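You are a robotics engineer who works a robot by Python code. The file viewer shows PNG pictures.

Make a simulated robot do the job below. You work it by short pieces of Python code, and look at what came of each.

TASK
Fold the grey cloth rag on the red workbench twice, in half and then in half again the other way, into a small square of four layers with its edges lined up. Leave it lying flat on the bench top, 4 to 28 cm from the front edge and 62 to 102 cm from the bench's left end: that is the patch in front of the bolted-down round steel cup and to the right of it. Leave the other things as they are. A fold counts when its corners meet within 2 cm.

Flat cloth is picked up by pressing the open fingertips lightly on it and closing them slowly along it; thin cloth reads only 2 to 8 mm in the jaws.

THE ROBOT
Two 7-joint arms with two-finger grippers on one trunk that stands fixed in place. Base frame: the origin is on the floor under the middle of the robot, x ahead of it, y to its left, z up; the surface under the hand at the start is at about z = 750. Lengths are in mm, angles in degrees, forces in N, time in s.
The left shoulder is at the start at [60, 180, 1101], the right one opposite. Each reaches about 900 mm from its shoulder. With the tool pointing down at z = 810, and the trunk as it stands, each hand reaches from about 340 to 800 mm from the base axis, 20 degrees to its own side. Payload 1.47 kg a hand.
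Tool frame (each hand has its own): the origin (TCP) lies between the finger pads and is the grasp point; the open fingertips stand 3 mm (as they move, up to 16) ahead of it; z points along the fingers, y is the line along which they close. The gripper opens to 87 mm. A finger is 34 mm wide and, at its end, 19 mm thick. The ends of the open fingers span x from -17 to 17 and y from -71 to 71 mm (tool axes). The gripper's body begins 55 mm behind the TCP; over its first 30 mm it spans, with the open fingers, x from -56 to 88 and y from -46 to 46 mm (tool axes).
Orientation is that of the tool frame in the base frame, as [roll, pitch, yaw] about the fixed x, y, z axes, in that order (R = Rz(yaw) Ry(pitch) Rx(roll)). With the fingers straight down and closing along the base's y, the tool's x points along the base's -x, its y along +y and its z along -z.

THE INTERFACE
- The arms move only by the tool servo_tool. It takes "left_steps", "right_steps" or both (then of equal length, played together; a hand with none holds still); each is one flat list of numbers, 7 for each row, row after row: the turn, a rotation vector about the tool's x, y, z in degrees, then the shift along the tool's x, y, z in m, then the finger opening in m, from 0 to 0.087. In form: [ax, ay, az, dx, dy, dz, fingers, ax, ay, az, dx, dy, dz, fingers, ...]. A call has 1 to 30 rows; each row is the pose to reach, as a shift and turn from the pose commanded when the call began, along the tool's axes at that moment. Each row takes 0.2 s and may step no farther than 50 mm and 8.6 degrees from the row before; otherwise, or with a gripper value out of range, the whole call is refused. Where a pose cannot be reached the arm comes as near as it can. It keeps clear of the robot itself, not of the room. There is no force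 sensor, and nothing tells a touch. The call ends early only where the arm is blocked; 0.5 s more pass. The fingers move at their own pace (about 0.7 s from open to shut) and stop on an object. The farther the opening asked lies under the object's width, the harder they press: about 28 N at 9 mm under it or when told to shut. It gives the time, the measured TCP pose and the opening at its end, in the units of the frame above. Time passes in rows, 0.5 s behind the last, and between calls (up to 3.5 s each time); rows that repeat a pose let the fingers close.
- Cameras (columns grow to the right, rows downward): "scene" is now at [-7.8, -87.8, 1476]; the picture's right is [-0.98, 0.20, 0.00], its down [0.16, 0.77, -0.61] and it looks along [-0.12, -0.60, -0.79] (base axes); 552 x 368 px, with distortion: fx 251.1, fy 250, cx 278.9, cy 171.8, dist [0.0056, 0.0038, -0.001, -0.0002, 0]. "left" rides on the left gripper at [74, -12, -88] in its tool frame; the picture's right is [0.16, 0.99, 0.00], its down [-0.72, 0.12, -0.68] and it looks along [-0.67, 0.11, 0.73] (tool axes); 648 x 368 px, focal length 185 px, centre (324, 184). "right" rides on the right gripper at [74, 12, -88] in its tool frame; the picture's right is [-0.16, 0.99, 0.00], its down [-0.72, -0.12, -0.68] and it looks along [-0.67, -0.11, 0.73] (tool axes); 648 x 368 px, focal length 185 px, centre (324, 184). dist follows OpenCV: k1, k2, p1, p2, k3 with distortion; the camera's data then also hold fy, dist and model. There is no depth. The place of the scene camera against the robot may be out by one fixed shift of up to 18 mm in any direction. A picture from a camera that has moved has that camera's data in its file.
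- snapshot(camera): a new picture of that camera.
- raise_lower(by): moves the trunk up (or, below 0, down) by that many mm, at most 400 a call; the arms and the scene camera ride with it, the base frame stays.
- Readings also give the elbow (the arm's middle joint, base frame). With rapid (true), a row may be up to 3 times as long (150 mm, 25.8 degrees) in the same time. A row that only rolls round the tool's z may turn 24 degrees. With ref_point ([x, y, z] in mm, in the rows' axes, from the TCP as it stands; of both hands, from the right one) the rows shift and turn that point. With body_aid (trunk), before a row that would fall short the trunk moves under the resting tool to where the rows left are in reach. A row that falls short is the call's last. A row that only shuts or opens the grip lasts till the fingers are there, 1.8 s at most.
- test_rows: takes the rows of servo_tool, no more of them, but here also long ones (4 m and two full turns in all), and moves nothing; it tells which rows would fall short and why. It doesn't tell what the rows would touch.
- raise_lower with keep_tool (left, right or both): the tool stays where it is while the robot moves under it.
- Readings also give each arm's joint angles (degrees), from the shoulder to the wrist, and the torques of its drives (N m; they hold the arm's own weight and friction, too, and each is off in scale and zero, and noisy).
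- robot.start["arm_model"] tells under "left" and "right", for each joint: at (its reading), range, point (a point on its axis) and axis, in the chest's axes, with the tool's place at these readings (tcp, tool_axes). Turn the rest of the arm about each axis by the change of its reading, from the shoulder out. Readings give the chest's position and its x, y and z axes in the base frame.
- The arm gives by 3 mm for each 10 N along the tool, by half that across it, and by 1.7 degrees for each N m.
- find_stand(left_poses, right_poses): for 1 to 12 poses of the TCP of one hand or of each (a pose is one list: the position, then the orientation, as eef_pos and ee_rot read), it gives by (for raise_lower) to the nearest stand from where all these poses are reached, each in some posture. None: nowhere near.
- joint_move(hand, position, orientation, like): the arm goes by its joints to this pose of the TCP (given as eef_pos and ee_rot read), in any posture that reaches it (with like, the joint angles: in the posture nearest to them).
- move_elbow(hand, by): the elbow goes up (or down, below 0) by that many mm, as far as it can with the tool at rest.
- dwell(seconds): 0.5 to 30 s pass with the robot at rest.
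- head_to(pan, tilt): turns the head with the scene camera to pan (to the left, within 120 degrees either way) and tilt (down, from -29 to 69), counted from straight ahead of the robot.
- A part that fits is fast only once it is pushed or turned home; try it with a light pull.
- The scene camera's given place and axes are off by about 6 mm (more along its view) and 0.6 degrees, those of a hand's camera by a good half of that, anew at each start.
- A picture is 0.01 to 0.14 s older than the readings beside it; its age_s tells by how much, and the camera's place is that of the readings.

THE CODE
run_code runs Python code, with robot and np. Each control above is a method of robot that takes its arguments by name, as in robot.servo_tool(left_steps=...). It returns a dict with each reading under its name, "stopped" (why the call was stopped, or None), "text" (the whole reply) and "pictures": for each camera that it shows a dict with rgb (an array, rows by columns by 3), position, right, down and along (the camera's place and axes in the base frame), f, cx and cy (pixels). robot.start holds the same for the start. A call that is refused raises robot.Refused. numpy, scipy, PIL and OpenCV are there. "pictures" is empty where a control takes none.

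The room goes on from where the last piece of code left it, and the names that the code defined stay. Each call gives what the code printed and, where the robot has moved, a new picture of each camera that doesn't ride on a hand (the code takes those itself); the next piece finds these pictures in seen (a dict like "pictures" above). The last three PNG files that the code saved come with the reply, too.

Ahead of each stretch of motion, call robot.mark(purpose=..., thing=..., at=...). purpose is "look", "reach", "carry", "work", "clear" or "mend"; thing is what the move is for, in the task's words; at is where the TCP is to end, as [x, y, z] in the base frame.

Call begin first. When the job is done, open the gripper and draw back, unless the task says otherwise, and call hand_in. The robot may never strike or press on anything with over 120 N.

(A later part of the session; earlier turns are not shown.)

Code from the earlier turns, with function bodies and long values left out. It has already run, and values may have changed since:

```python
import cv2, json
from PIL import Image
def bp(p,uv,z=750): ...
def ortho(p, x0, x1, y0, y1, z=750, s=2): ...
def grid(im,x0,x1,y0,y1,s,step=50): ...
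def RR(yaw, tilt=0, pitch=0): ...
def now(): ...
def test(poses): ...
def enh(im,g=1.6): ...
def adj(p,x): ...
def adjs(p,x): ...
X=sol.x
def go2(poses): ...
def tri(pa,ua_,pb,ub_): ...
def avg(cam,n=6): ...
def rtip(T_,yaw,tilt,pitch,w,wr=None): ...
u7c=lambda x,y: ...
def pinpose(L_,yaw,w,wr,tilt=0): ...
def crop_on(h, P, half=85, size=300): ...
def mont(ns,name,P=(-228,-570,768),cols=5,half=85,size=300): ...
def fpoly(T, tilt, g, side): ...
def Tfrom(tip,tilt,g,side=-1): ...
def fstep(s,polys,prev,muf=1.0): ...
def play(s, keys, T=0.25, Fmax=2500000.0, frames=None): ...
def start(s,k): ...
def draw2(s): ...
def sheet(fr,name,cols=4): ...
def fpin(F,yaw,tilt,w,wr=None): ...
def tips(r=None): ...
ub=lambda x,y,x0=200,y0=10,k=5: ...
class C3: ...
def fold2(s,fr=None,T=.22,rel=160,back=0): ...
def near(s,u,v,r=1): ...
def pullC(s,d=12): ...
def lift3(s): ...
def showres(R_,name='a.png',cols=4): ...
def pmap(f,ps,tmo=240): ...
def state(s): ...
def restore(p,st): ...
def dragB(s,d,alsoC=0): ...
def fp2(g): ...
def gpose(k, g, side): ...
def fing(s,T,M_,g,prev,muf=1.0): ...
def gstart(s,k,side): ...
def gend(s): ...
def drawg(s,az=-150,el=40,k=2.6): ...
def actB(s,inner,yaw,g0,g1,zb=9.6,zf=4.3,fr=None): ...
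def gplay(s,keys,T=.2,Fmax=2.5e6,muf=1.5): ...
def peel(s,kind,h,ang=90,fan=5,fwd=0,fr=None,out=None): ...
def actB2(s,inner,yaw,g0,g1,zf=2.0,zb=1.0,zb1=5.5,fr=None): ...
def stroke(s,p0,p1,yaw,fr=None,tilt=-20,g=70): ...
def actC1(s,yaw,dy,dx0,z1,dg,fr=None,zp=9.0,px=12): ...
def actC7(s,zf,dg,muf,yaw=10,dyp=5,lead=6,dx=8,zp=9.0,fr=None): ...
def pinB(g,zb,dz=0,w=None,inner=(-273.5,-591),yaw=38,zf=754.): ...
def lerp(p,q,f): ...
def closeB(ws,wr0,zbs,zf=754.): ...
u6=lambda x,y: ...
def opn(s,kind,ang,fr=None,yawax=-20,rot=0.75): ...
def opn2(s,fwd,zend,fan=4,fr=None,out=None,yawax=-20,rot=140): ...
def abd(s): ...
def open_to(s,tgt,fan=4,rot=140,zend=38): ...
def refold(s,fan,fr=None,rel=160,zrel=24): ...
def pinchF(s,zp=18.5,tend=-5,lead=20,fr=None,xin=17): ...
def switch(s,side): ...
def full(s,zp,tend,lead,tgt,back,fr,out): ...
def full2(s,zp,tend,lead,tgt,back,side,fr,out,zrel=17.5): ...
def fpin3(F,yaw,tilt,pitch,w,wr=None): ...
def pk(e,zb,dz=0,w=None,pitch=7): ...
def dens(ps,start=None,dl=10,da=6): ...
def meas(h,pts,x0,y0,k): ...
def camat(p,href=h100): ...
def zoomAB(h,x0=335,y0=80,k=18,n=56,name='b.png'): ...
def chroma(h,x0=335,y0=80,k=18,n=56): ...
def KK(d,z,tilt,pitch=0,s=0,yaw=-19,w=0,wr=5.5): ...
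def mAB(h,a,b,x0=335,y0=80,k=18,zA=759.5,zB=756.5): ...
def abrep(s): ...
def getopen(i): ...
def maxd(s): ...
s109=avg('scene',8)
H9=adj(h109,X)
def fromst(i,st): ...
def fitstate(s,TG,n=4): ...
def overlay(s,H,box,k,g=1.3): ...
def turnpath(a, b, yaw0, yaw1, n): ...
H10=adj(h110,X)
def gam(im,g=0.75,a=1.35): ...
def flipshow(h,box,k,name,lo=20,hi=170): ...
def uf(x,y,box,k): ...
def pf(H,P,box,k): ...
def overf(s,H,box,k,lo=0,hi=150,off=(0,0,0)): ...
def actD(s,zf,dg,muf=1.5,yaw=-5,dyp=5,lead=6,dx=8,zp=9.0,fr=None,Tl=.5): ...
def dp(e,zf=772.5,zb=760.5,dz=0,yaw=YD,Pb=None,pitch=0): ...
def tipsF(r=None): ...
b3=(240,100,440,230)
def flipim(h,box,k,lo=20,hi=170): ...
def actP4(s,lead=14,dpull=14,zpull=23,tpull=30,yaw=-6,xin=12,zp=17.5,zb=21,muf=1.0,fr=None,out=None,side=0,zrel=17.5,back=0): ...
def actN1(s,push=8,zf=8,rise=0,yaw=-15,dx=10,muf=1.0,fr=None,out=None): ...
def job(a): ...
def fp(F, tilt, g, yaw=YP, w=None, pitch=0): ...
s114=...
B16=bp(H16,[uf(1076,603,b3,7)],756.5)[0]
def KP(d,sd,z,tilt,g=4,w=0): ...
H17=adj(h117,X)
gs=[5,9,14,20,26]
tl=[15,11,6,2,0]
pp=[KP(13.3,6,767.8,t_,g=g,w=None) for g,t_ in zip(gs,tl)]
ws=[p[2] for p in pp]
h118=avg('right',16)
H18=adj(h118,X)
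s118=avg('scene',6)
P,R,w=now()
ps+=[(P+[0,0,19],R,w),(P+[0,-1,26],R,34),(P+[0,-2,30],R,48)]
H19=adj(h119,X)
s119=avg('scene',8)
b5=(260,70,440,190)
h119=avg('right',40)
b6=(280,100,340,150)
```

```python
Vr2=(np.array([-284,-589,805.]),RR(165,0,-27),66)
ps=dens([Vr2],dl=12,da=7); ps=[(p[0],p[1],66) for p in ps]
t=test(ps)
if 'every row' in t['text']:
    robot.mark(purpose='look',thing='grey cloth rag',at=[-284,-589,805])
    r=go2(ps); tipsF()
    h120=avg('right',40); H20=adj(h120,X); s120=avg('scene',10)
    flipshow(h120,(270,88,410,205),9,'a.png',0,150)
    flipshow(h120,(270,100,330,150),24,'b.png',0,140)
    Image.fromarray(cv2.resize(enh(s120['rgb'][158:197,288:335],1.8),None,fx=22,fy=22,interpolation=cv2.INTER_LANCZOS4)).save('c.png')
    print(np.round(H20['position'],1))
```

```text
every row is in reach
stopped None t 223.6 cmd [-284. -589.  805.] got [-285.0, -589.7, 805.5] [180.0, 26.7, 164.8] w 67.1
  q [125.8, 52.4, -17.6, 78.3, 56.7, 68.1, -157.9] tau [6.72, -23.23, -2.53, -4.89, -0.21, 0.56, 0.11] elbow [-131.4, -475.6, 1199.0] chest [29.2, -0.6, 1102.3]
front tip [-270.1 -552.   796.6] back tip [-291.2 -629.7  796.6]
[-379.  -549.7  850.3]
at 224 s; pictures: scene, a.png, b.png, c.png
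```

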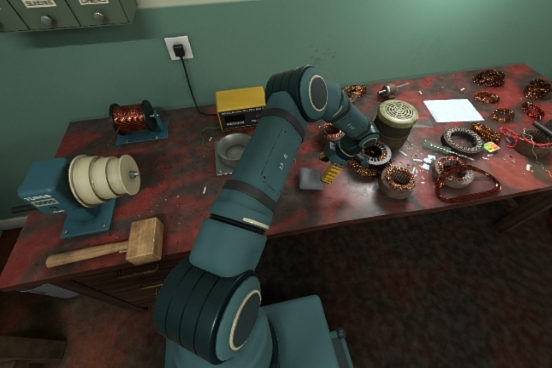

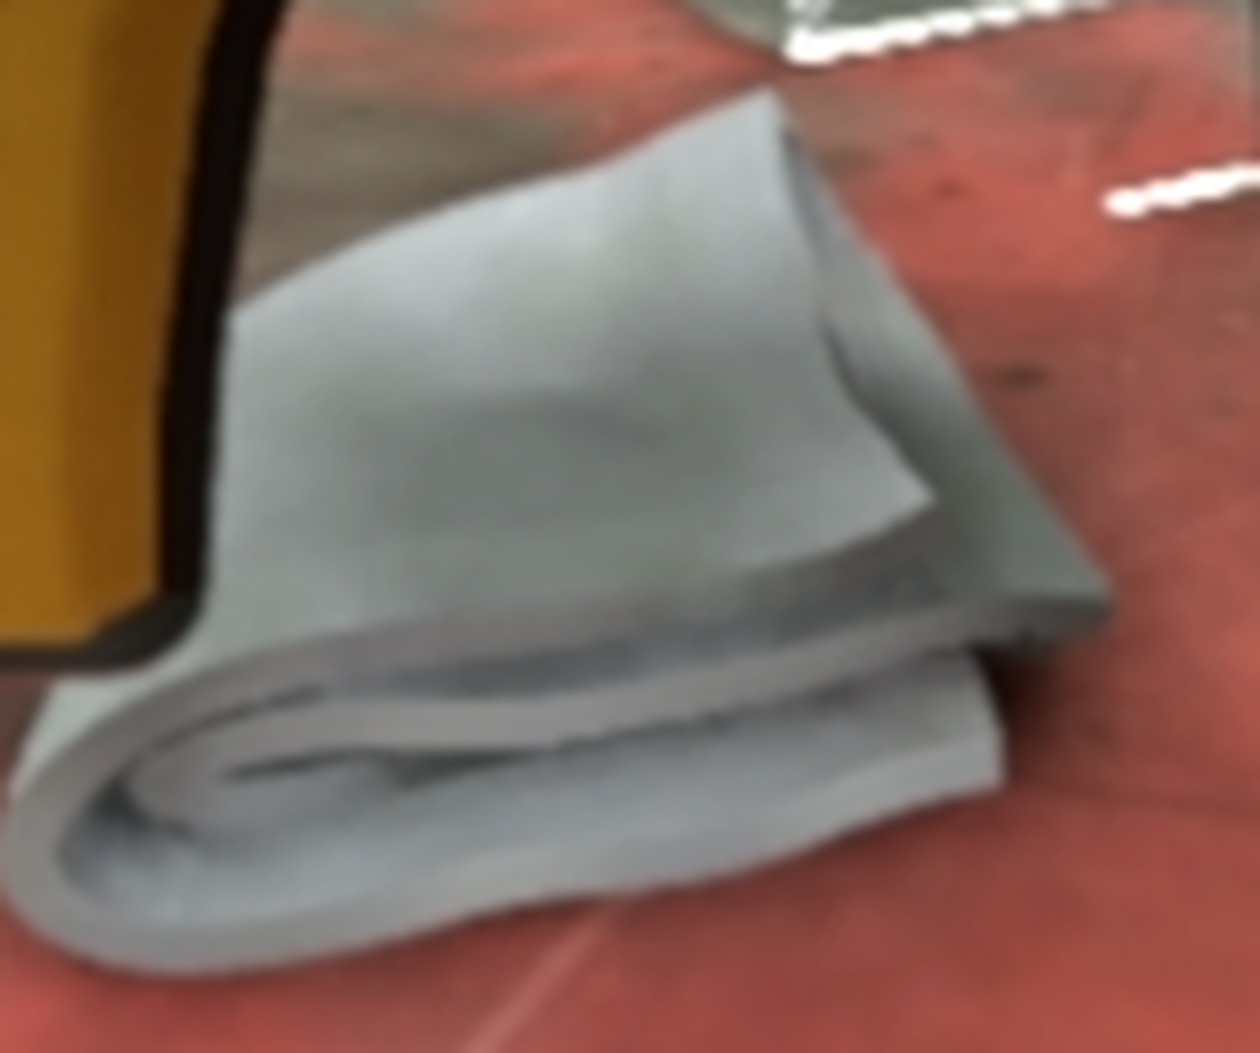

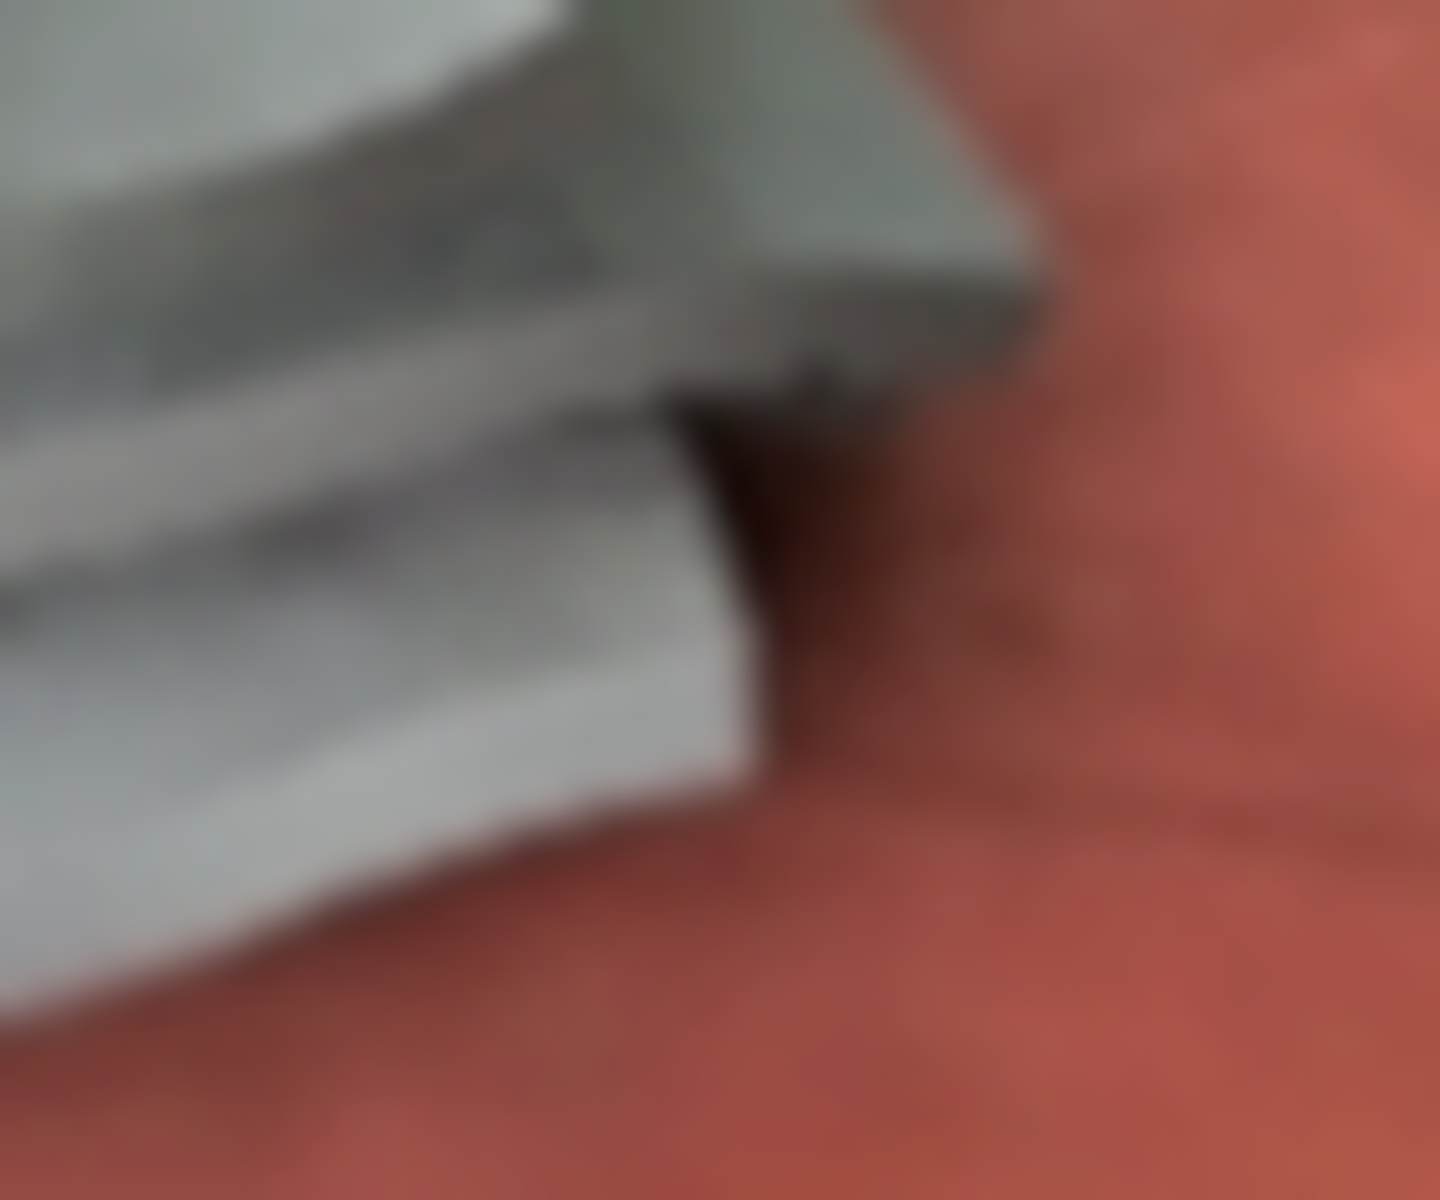

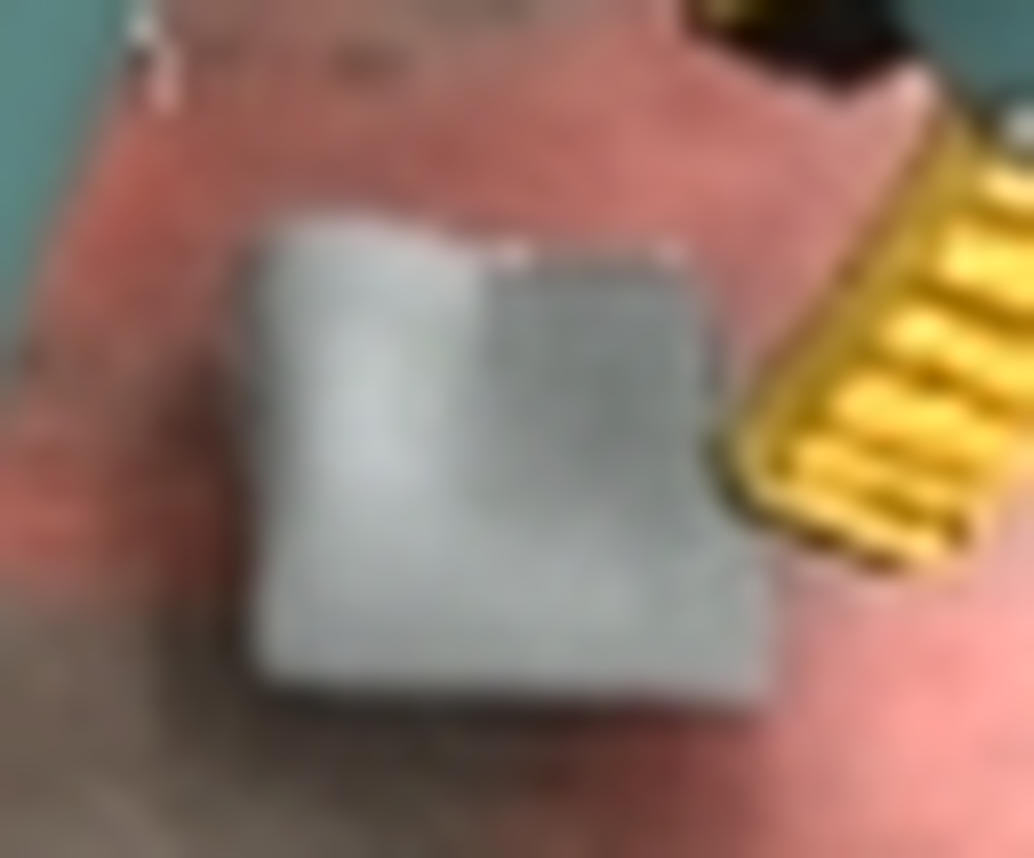

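```python
bx2=(270,100,330,150); ba=(270,88,410,205)
im=h120['rgb'][124:144,282:310].astype(float)[::-1,::-1]
c=(im[...,0]-im[...,1])/(im.sum(-1)/3+6); c=np.clip((c+.1)/1.0*255,0,255).astype(np.uint8)
g=(255*np.clip(im/70,0,1)**.7).astype(np.uint8)
Image.fromarray(np.vstack([cv2.resize(g,None,fx=30,fy=30,interpolation=cv2.INTER_CUBIC),cv2.cvtColor(cv2.resize(c,None,fx=30,fy=30,interpolation=cv2.INTER_CUBIC),cv2.COLOR_GRAY2RGB)])).save('b.png')
C_=tri(H19,uf(460,370,b6,22),H20,uf(938,497,ba,9)); D_=tri(H19,uf(880,455,b6,22),H20,uf(1055,270,bx2,24)); B_=tri(H19,uf(533,850,b6,22),H20,uf(765,785,bx2,24))
print('C',C_,'\nD',D_,'\nB bottom',B_)
for z in (751.5,753,755,757):
    A_=bp(H20,[uf(895,425,bx2,24)],z)[0]; Bb=bp(H20,[uf(765,785,bx2,24)],B_[0][2])[0]
    print('A bottom',A_.round(1),'A-B',(A_-Bb)[:2].round(1),np.linalg.norm((A_-Bb)[:2]).round(1),'A-C',np.linalg.norm((A_-C_[0])[:2]).round(1),'in h119',pf(H19,[A_],b6,22).round())
S20=adjs(s120,X[7:13])
print('tube top',tri(H20,uf(772,92,ba,9),H19,(648-(632+.5)/2-.5,368-(316+.5)/2-.5)))
o1=ortho(S20,-360,-120,-720,-400,765,3); o2=ortho(H19,-360,-120,-720,-400,751.5,3)
Image.fromarray(np.hstack([grid(enh(o,1.4),-360,-120,-720,-400,3,40) for o in (o1,o2)])).save('a.png')
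```

```text
C (array([-274.9 , -602.99,  779.33]), np.float64(2.4891021571820886)) 
D (array([-276.67, -618.46,  765.85]), np.float64(2.463160815150974)) 
B bottom (array([-281.52, -604.02,  754.87]), np.float64(1.4639328732835954))
A bottom [-263.7 -618.7  751.5] A-B [ 17.4 -15.3] 23.2 A-C 19.3 in h119 [[683. 335.]]
A bottom [-265.5 -617.7  753. ] A-B [ 15.6 -14.3] 21.2 A-C 17.4 in h119 [[678. 363.]]
A bottom [-267.8 -616.3  755. ] A-B [ 13.3 -12.9] 18.5 A-C 15.0 in h119 [[672. 401.]]
A bottom [-270.2 -614.9  757. ] A-B [ 11.  -11.5] 15.9 A-C 12.8 in h119 [[666. 441.]]
tube top (array([-206.84, -617.84,  793.24]), np.float64(2.019811421030469))
at 224 s; pictures: b.png, a.png
```

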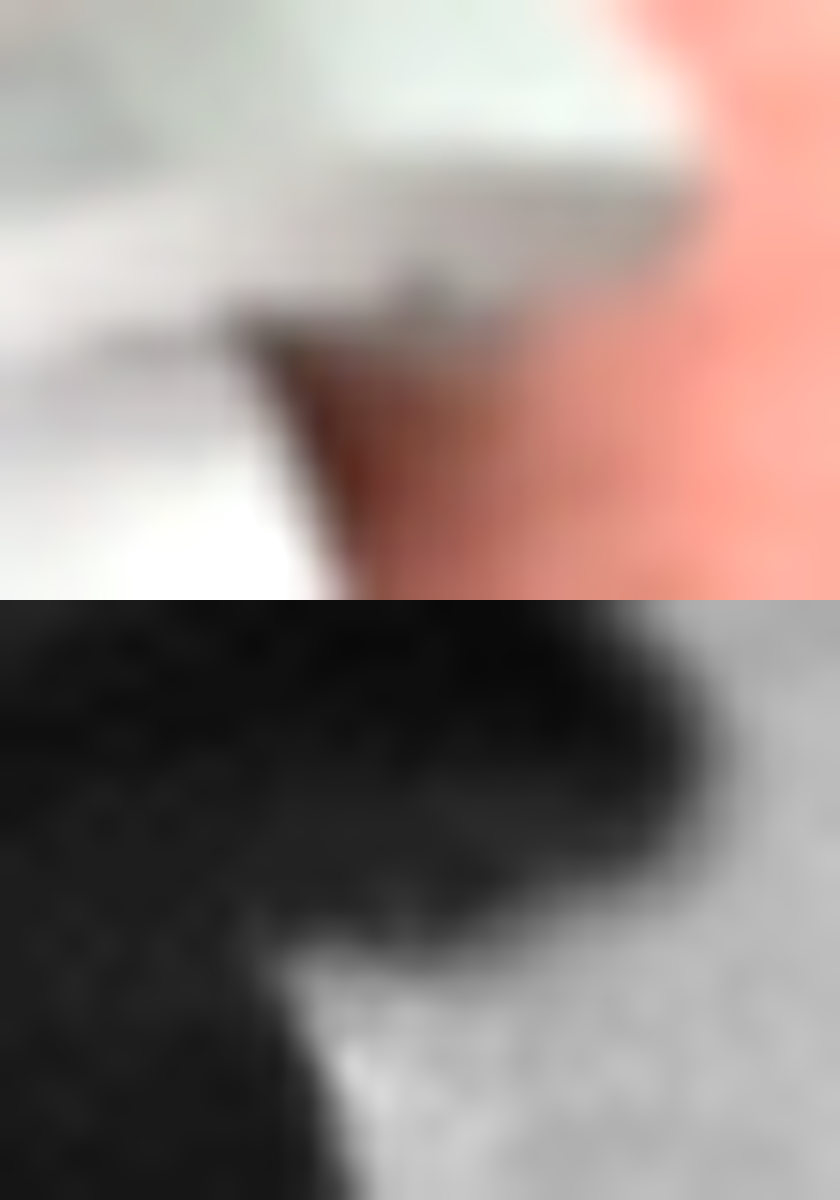

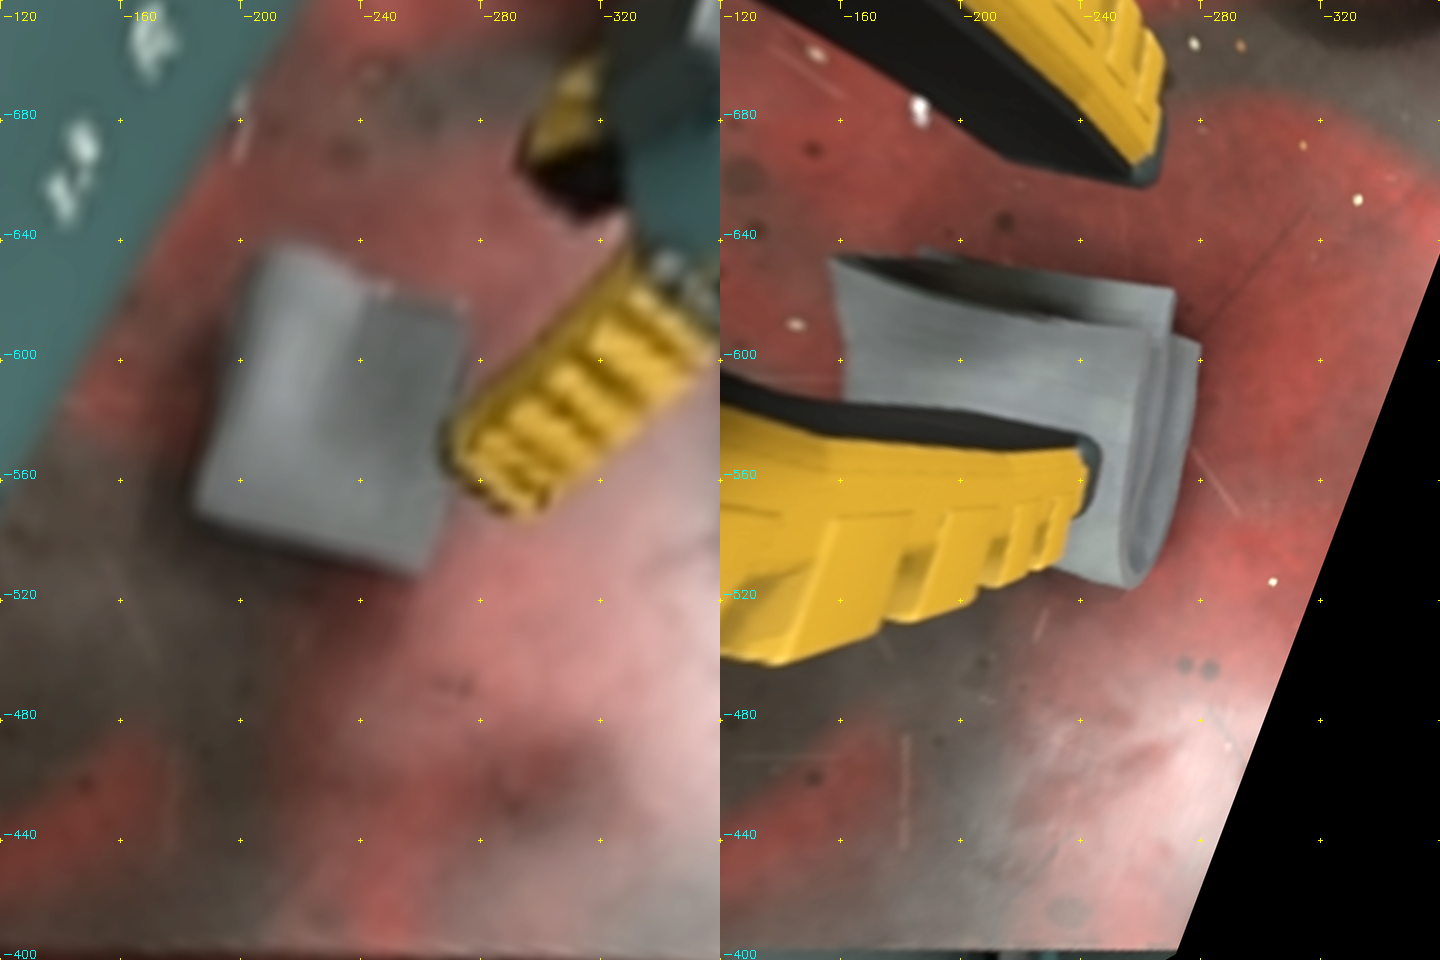

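```python
im=flipim(h120,(275,116,335,146),24,8,95)
Image.fromarray((255*(im/255.)**.75).astype(np.uint8)).save('b.png')
print('layer-1 back edge: B top',bp(H20,[uf(760,640,bx2,24)],759.3).round(1))
for z in (756.5,757.5,759):
    q=bp(H20,[uf(660,412,bx2,24)],z)[0]; print('contact',q.round(1),'-> 9 mm on, level:',pf(H20,[q+9*np.array([-.2,-.98,0])],bx2,24).round(),' 2 mm lower',pf(H20,[q+9*np.array([-.2,-.98,0])-[0,0,2]],bx2,24).round())
print('B lateral line',bp(H19,[uf(533,850,b6,22),uf(525,560,b6,22)],757).round(1))
print('lower tube back corner in h119',bp(H19,[(648-(650+.5)/2-.5,368-(346+.5)/2-.5)],765).round(1))
```

```text
layer-1 back edge: B top [[-280.  -604.   759.3]]
contact [-265.1 -608.6  756.5] -> 9 mm on, level: [[910. 364.]]  2 mm lower [[911. 413.]]
contact [-266.3 -608.   757.5] -> 9 mm on, level: [[913. 364.]]  2 mm lower [[914. 413.]]
contact [-268.2 -607.1  759. ] -> 9 mm on, level: [[917. 363.]]  2 mm lower [[918. 413.]]
B lateral line [[-282.7 -604.3  757. ]
 [-272.6 -608.1  757. ]]
lower tube back corner in h119 [[-201.1 -629.9  765. ]]
at 224 s; pictures: b.png
```

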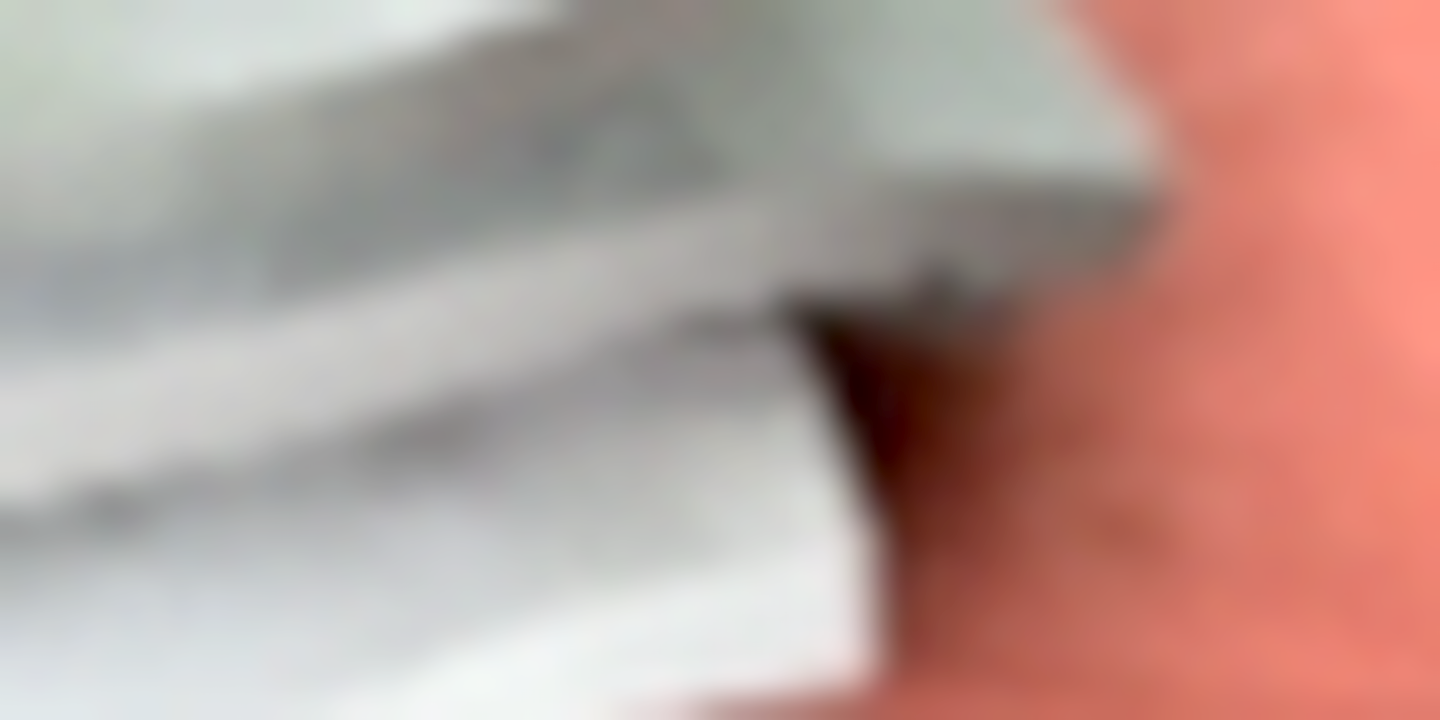

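```python
ims=[]
for H in (H19,H20,H10,H9):
    o=ortho(H,-380,-160,-720,-470,751.5,3.2); ims.append(grid(enh(o,1.4),-380,-160,-720,-470,3.2,20))
Image.fromarray(np.vstack([np.hstack(ims[:2]),np.hstack(ims[2:])])).save('a.png')
print(X.round(2)); print(h120['f'],h120['cx'],h120['cy'])
```

```text
[ -4.3    0.2    0.49  -0.5   -0.36  -0.29 756.7   -2.96   0.53   8.09
  -0.11   0.11  -0.75]
184.6 324.0 184.0
at 224 s; pictures: a.png
```

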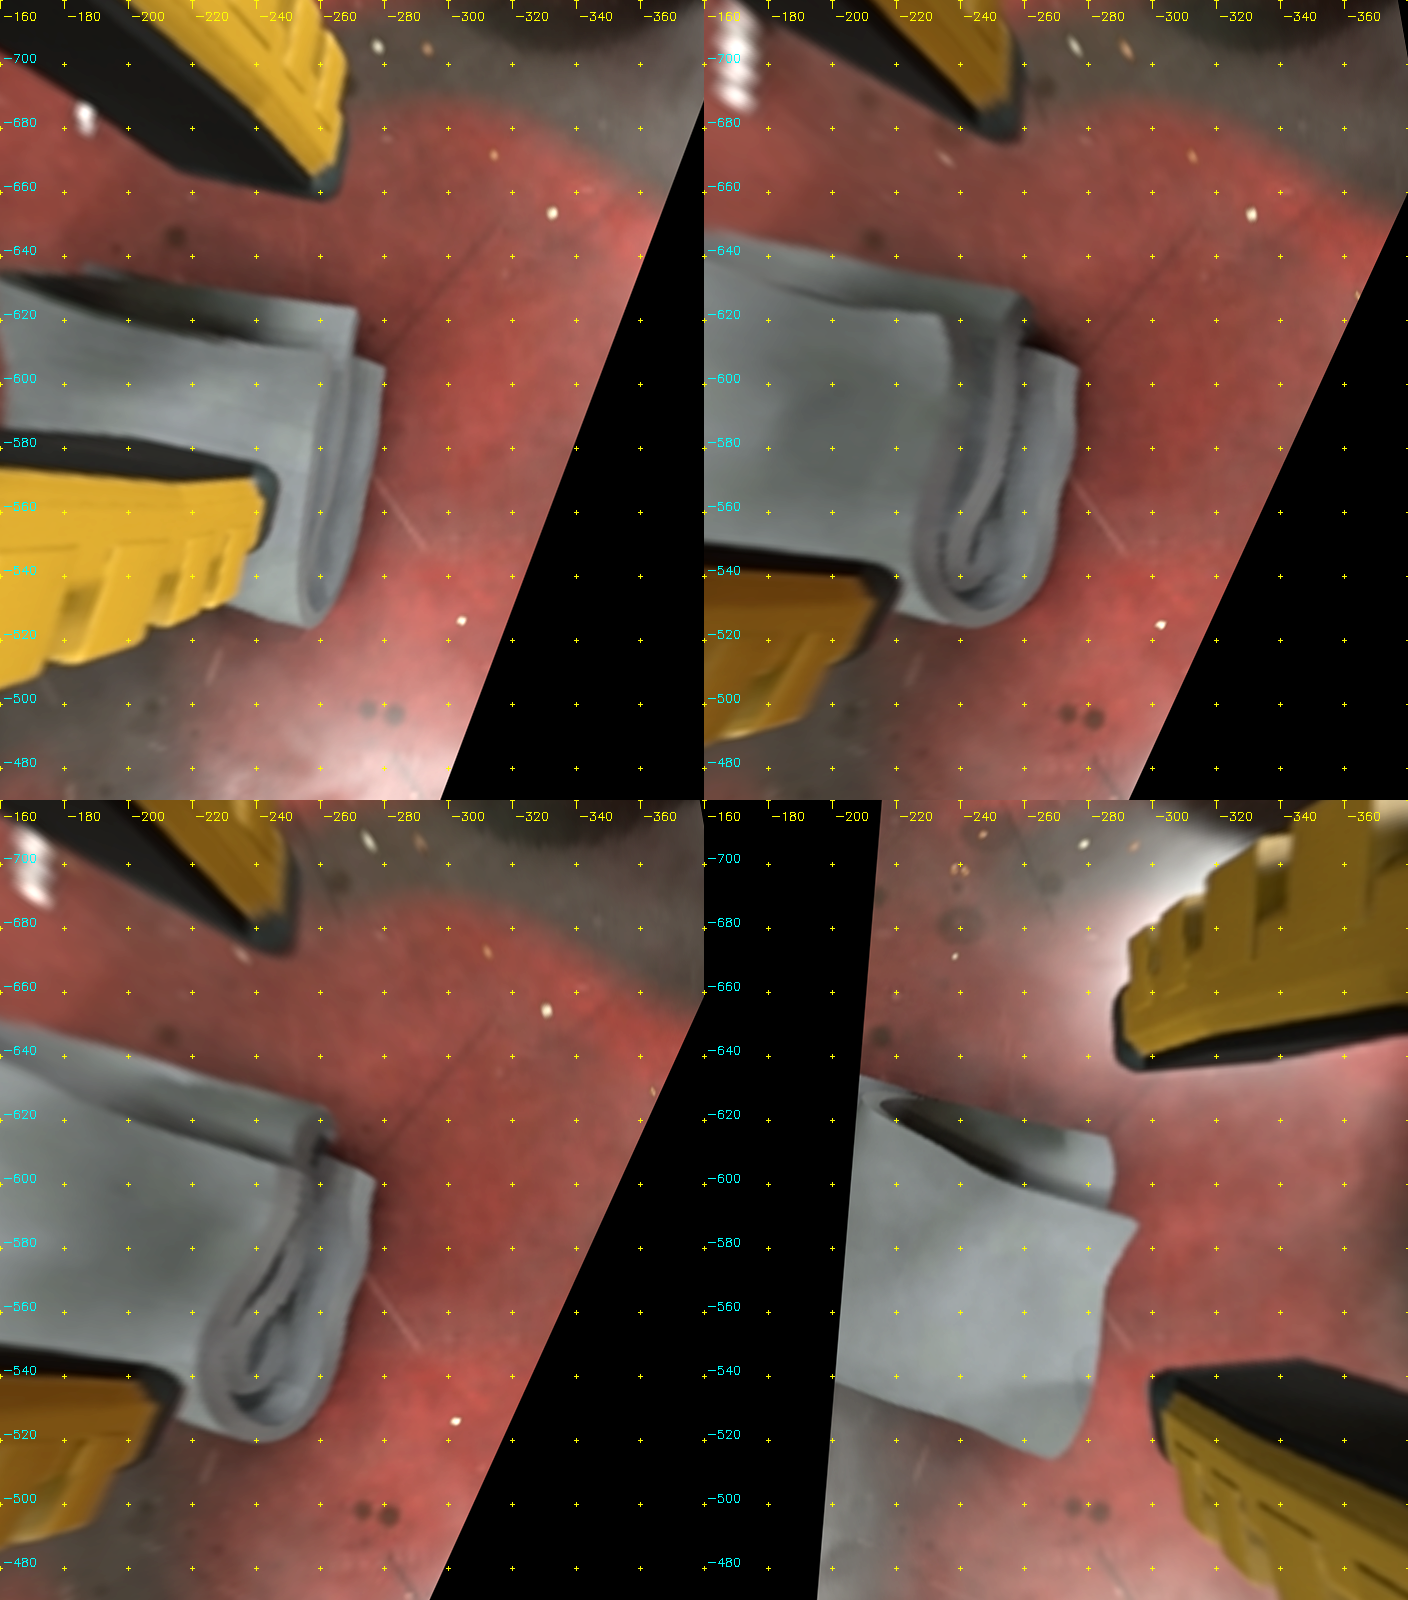

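```python
H20c=dict(H20); H20c['position']=np.array(H20['position'])+[-1.7,-.9,0]
C_=tri(H19,uf(460,370,b6,22),H20c,uf(938,497,ba,9)); D_=tri(H19,uf(880,455,b6,22),H20c,uf(1055,270,bx2,24)); B_=tri(H19,uf(533,850,b6,22),H20c,uf(765,785,bx2,24))
A_=bp(H20c,[uf(895,425,bx2,24)],754.5)[0]
Pc=dict(A=A_,B=B_[0],C=C_[0],D=D_[0]); print({k:v.round(1) for k,v in Pc.items()},C_[1],D_[1],B_[1])
print({p+q:round(float(np.linalg.norm((Pc[p]-Pc[q])[:2])),1) for i,p in enumerate('ABCD') for q in 'ABCD'[i+1:]})
e1=(np.array([-282,-583,845.]),RR(163,0,-18),87); e2=(np.array([-262,-520,960.]),RR(150,0,0),87)
ps=dens([e1],dl=22,da=7)+dens([e2],start=e1,dl=32,da=7); ps=[(p[0],p[1],87) for p in ps]; print(len(ps))
t=test(ps)
if 'every row' in t['text']:
    robot.mark(purpose='clear',thing='grey cloth rag',at=[-262,-520,960])
    r=go2(ps)
    h121=avg('right',16); s121=avg('scene',10); H21=adj(h121,X)
    Image.fromarray(cv2.resize(enh(h121['rgb'],1.2)[::-1,::-1],None,fx=2,fy=2,interpolation=cv2.INTER_CUBIC)).save('a.png')
    Image.fromarray(np.hstack([grid(enh(ortho(H,-330,-150,-680,-490,765,4),1.4),-330,-150,-680,-490,4,20) for H in (H21,adjs(s121,X[7:13]))])).save('b.png')
    Image.fromarray(np.vstack([cv2.resize(q['rgb'][60:260],None,fx=2.5,fy=2.5,interpolation=cv2.INTER_CUBIC) for q in (s109,s121)])).save('c.png')
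```

```text
{'A': array([-268.9, -617.5,  754.5]), 'B': array([-281.5, -604.9,  753.6]), 'C': array([-274.9, -603.9,  778.4]), 'D': array([-276.6, -619.5,  764.8])} 0.8970414834240791 0.7981493156957042 0.16633667797646903
{'AB': 17.8, 'AC': 14.9, 'AD': 7.9, 'BC': 6.7, 'BD': 15.3, 'CD': 15.7}
7
every row is in reach
stopped None t 225.5 cmd [-262. -520.  960.] got [-262.0, -519.7, 958.9] [-179.5, -0.1, 150.1] w 86.7
  q [107.9, 21.5, -35.5, 108.5, 39.4, 46.7, -135.9] tau [4.58, -18.38, -3.08, -5.84, -0.39, 0.01, 0.1] elbow [-13.7, -427.6, 1359.7] chest [28.7, -0.5, 1102.2]
at 225 s; pictures: scene, a.png, b.png, c.png
```

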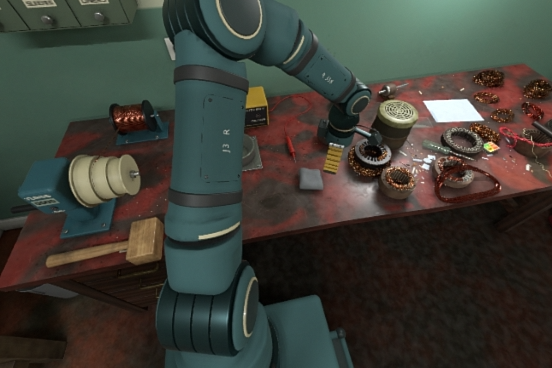

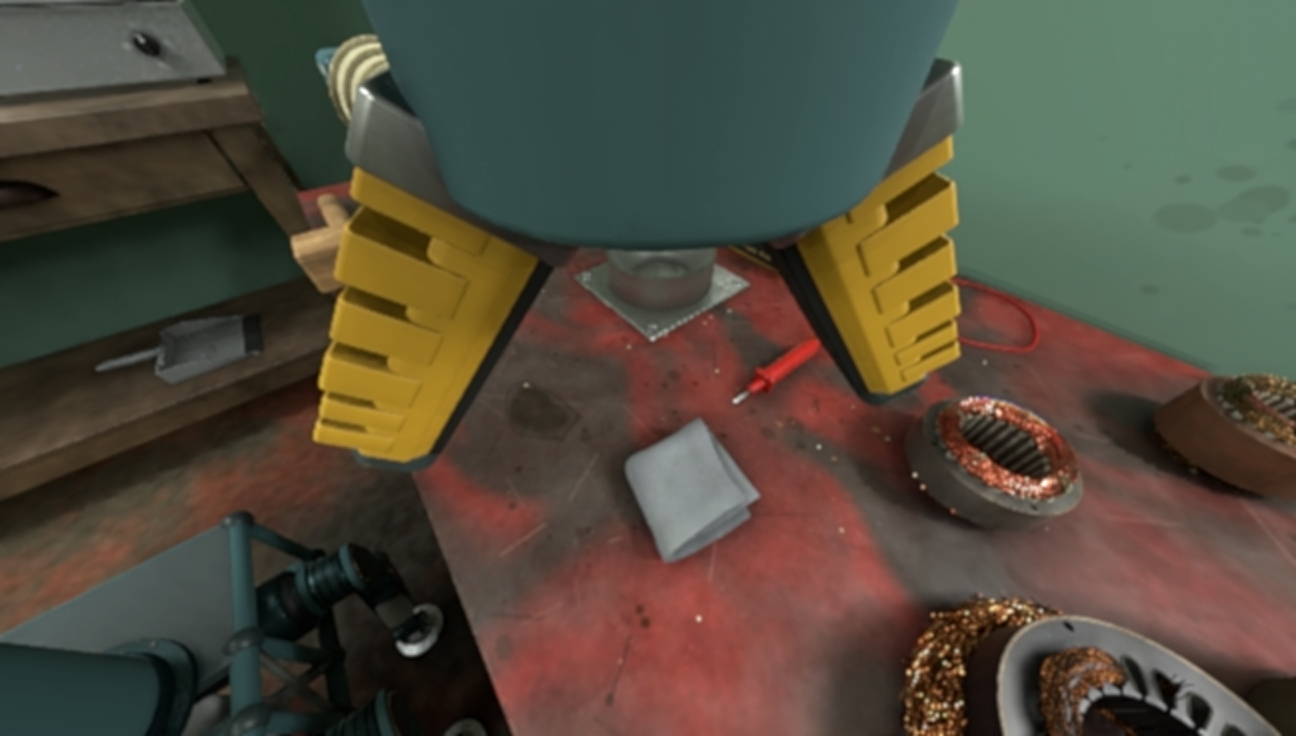

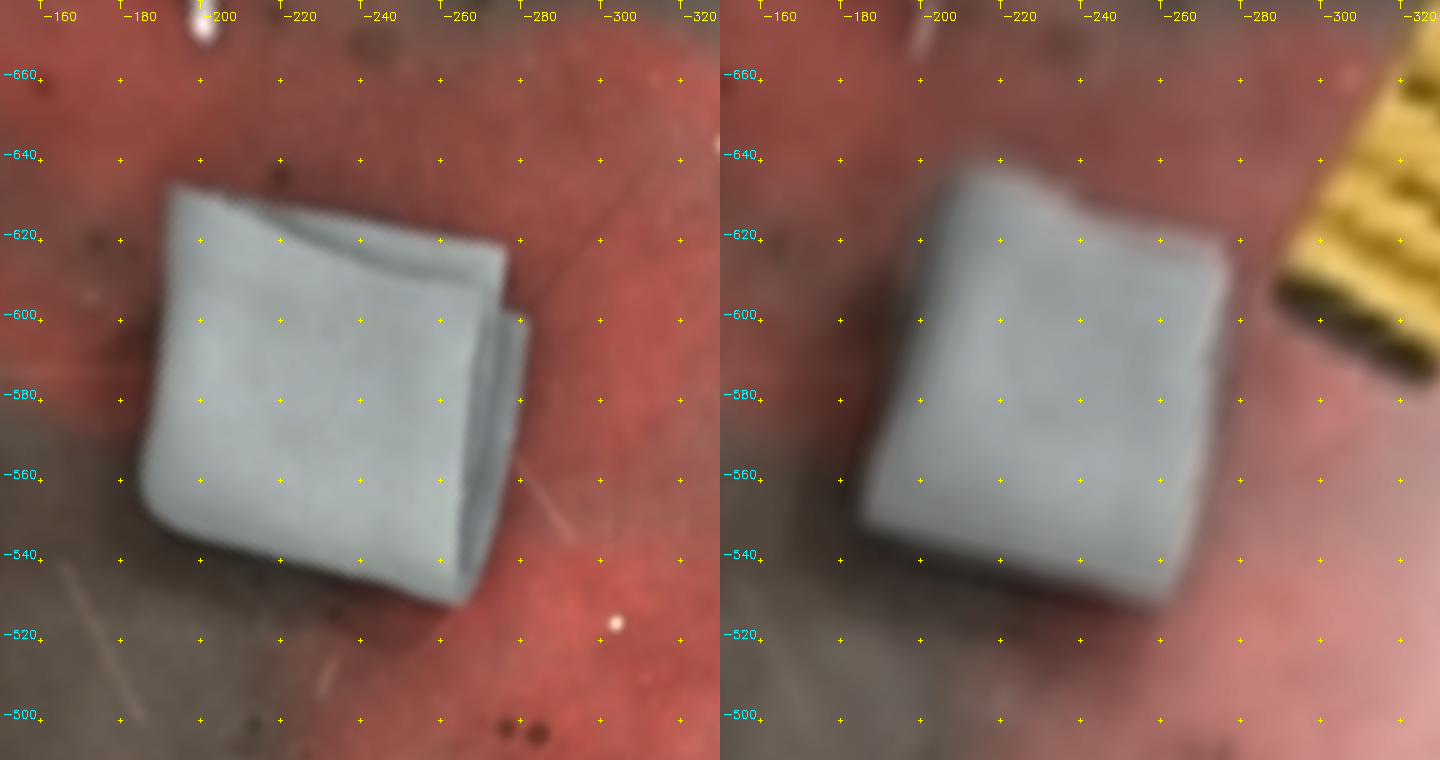

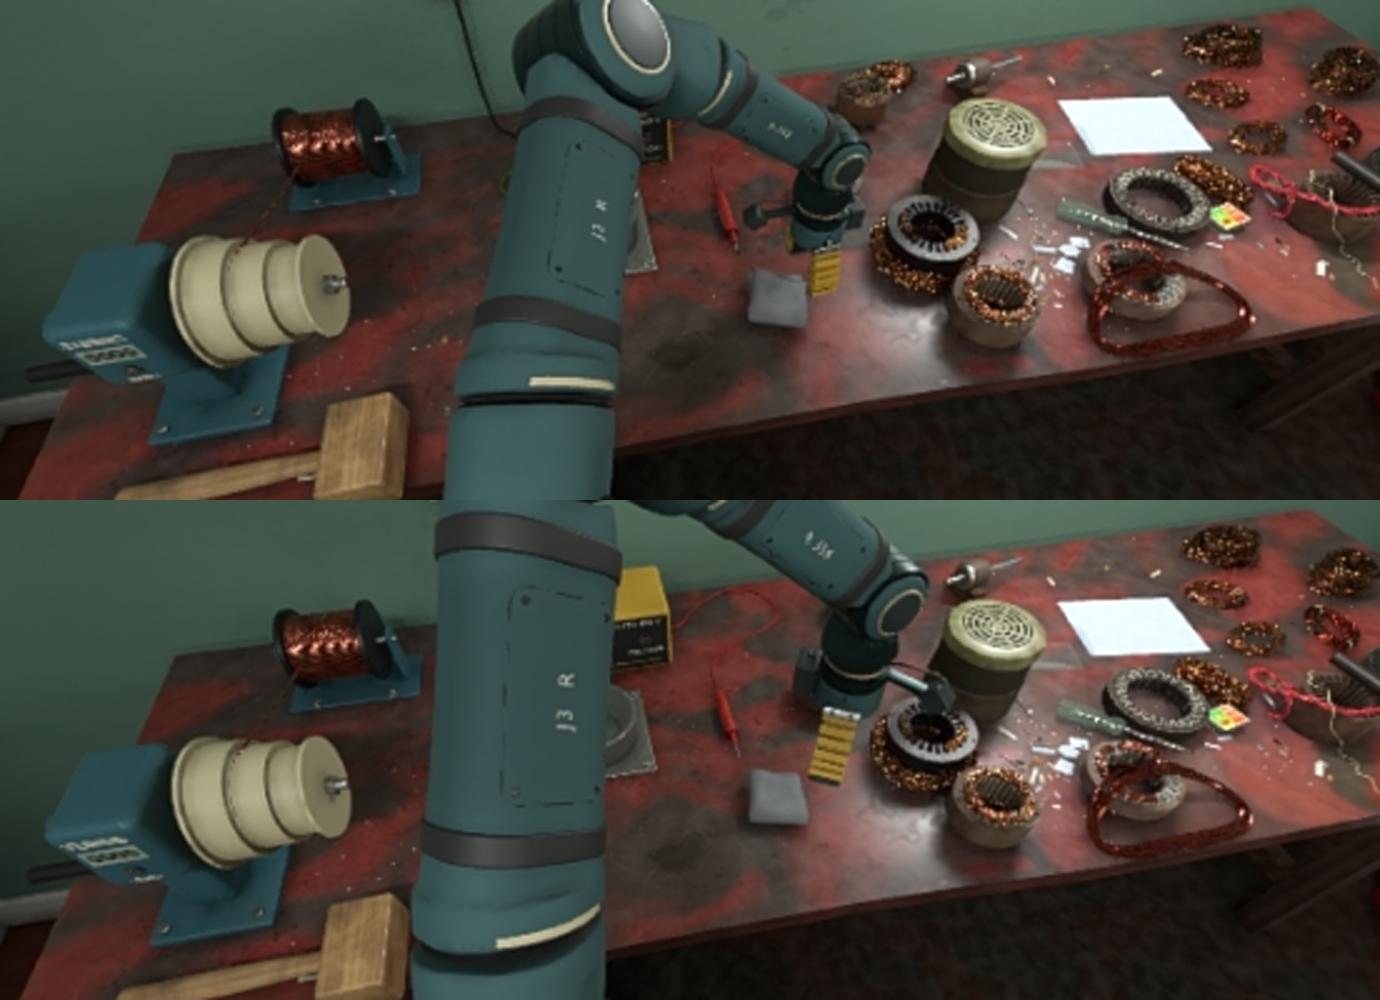

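```python
ha=avg('right',24)
r=robot.dwell(seconds=4); last=r
hb=avg('right',24)
bb=(258,80,346,165)
A1=flipim(ha,bb,8,20,150); A2=flipim(hb,bb,8,20,150)
Image.fromarray(np.hstack([A1,A2])).save('a.png')
d=hb['rgb'].astype(float)-ha['rgb']; d=d[bb[1]:bb[3],bb[0]:bb[2]][::-1,::-1].mean(-1); print(abs(d).max().round(1),d.std().round(2),r['clock'])
Image.fromarray(cv2.resize(np.clip(128+8*d,0,255).astype(np.uint8),None,fx=8,fy=8,interpolation=cv2.INTER_CUBIC)).save('b.png')
```

```text
32.3 4.65 229.5
at 229 s; pictures: scene, a.png, b.png
```

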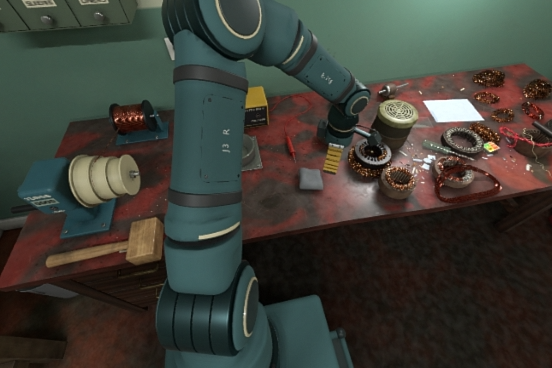

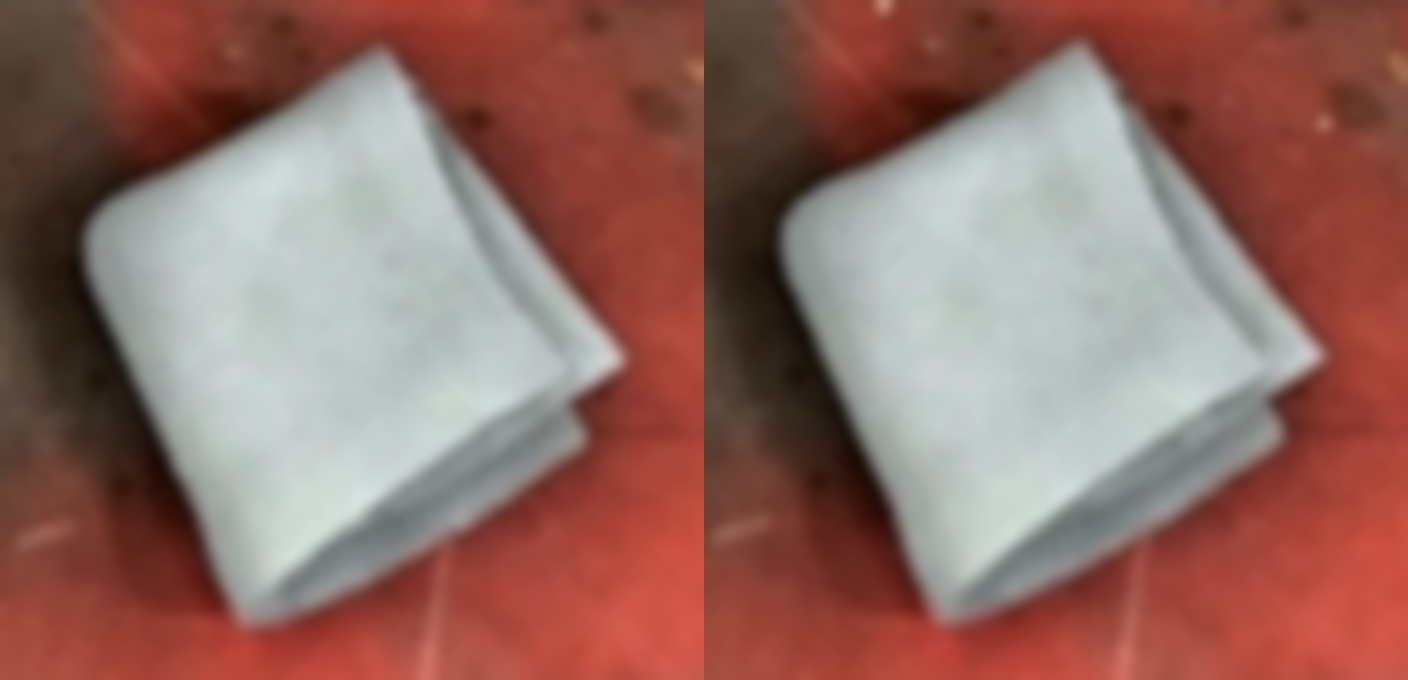

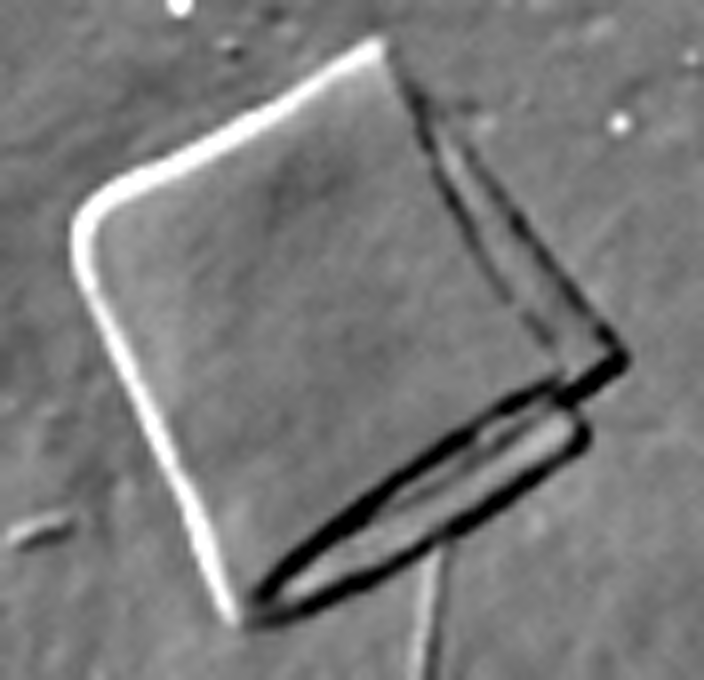

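Request:
hand_in()

```text
Handed in.
```

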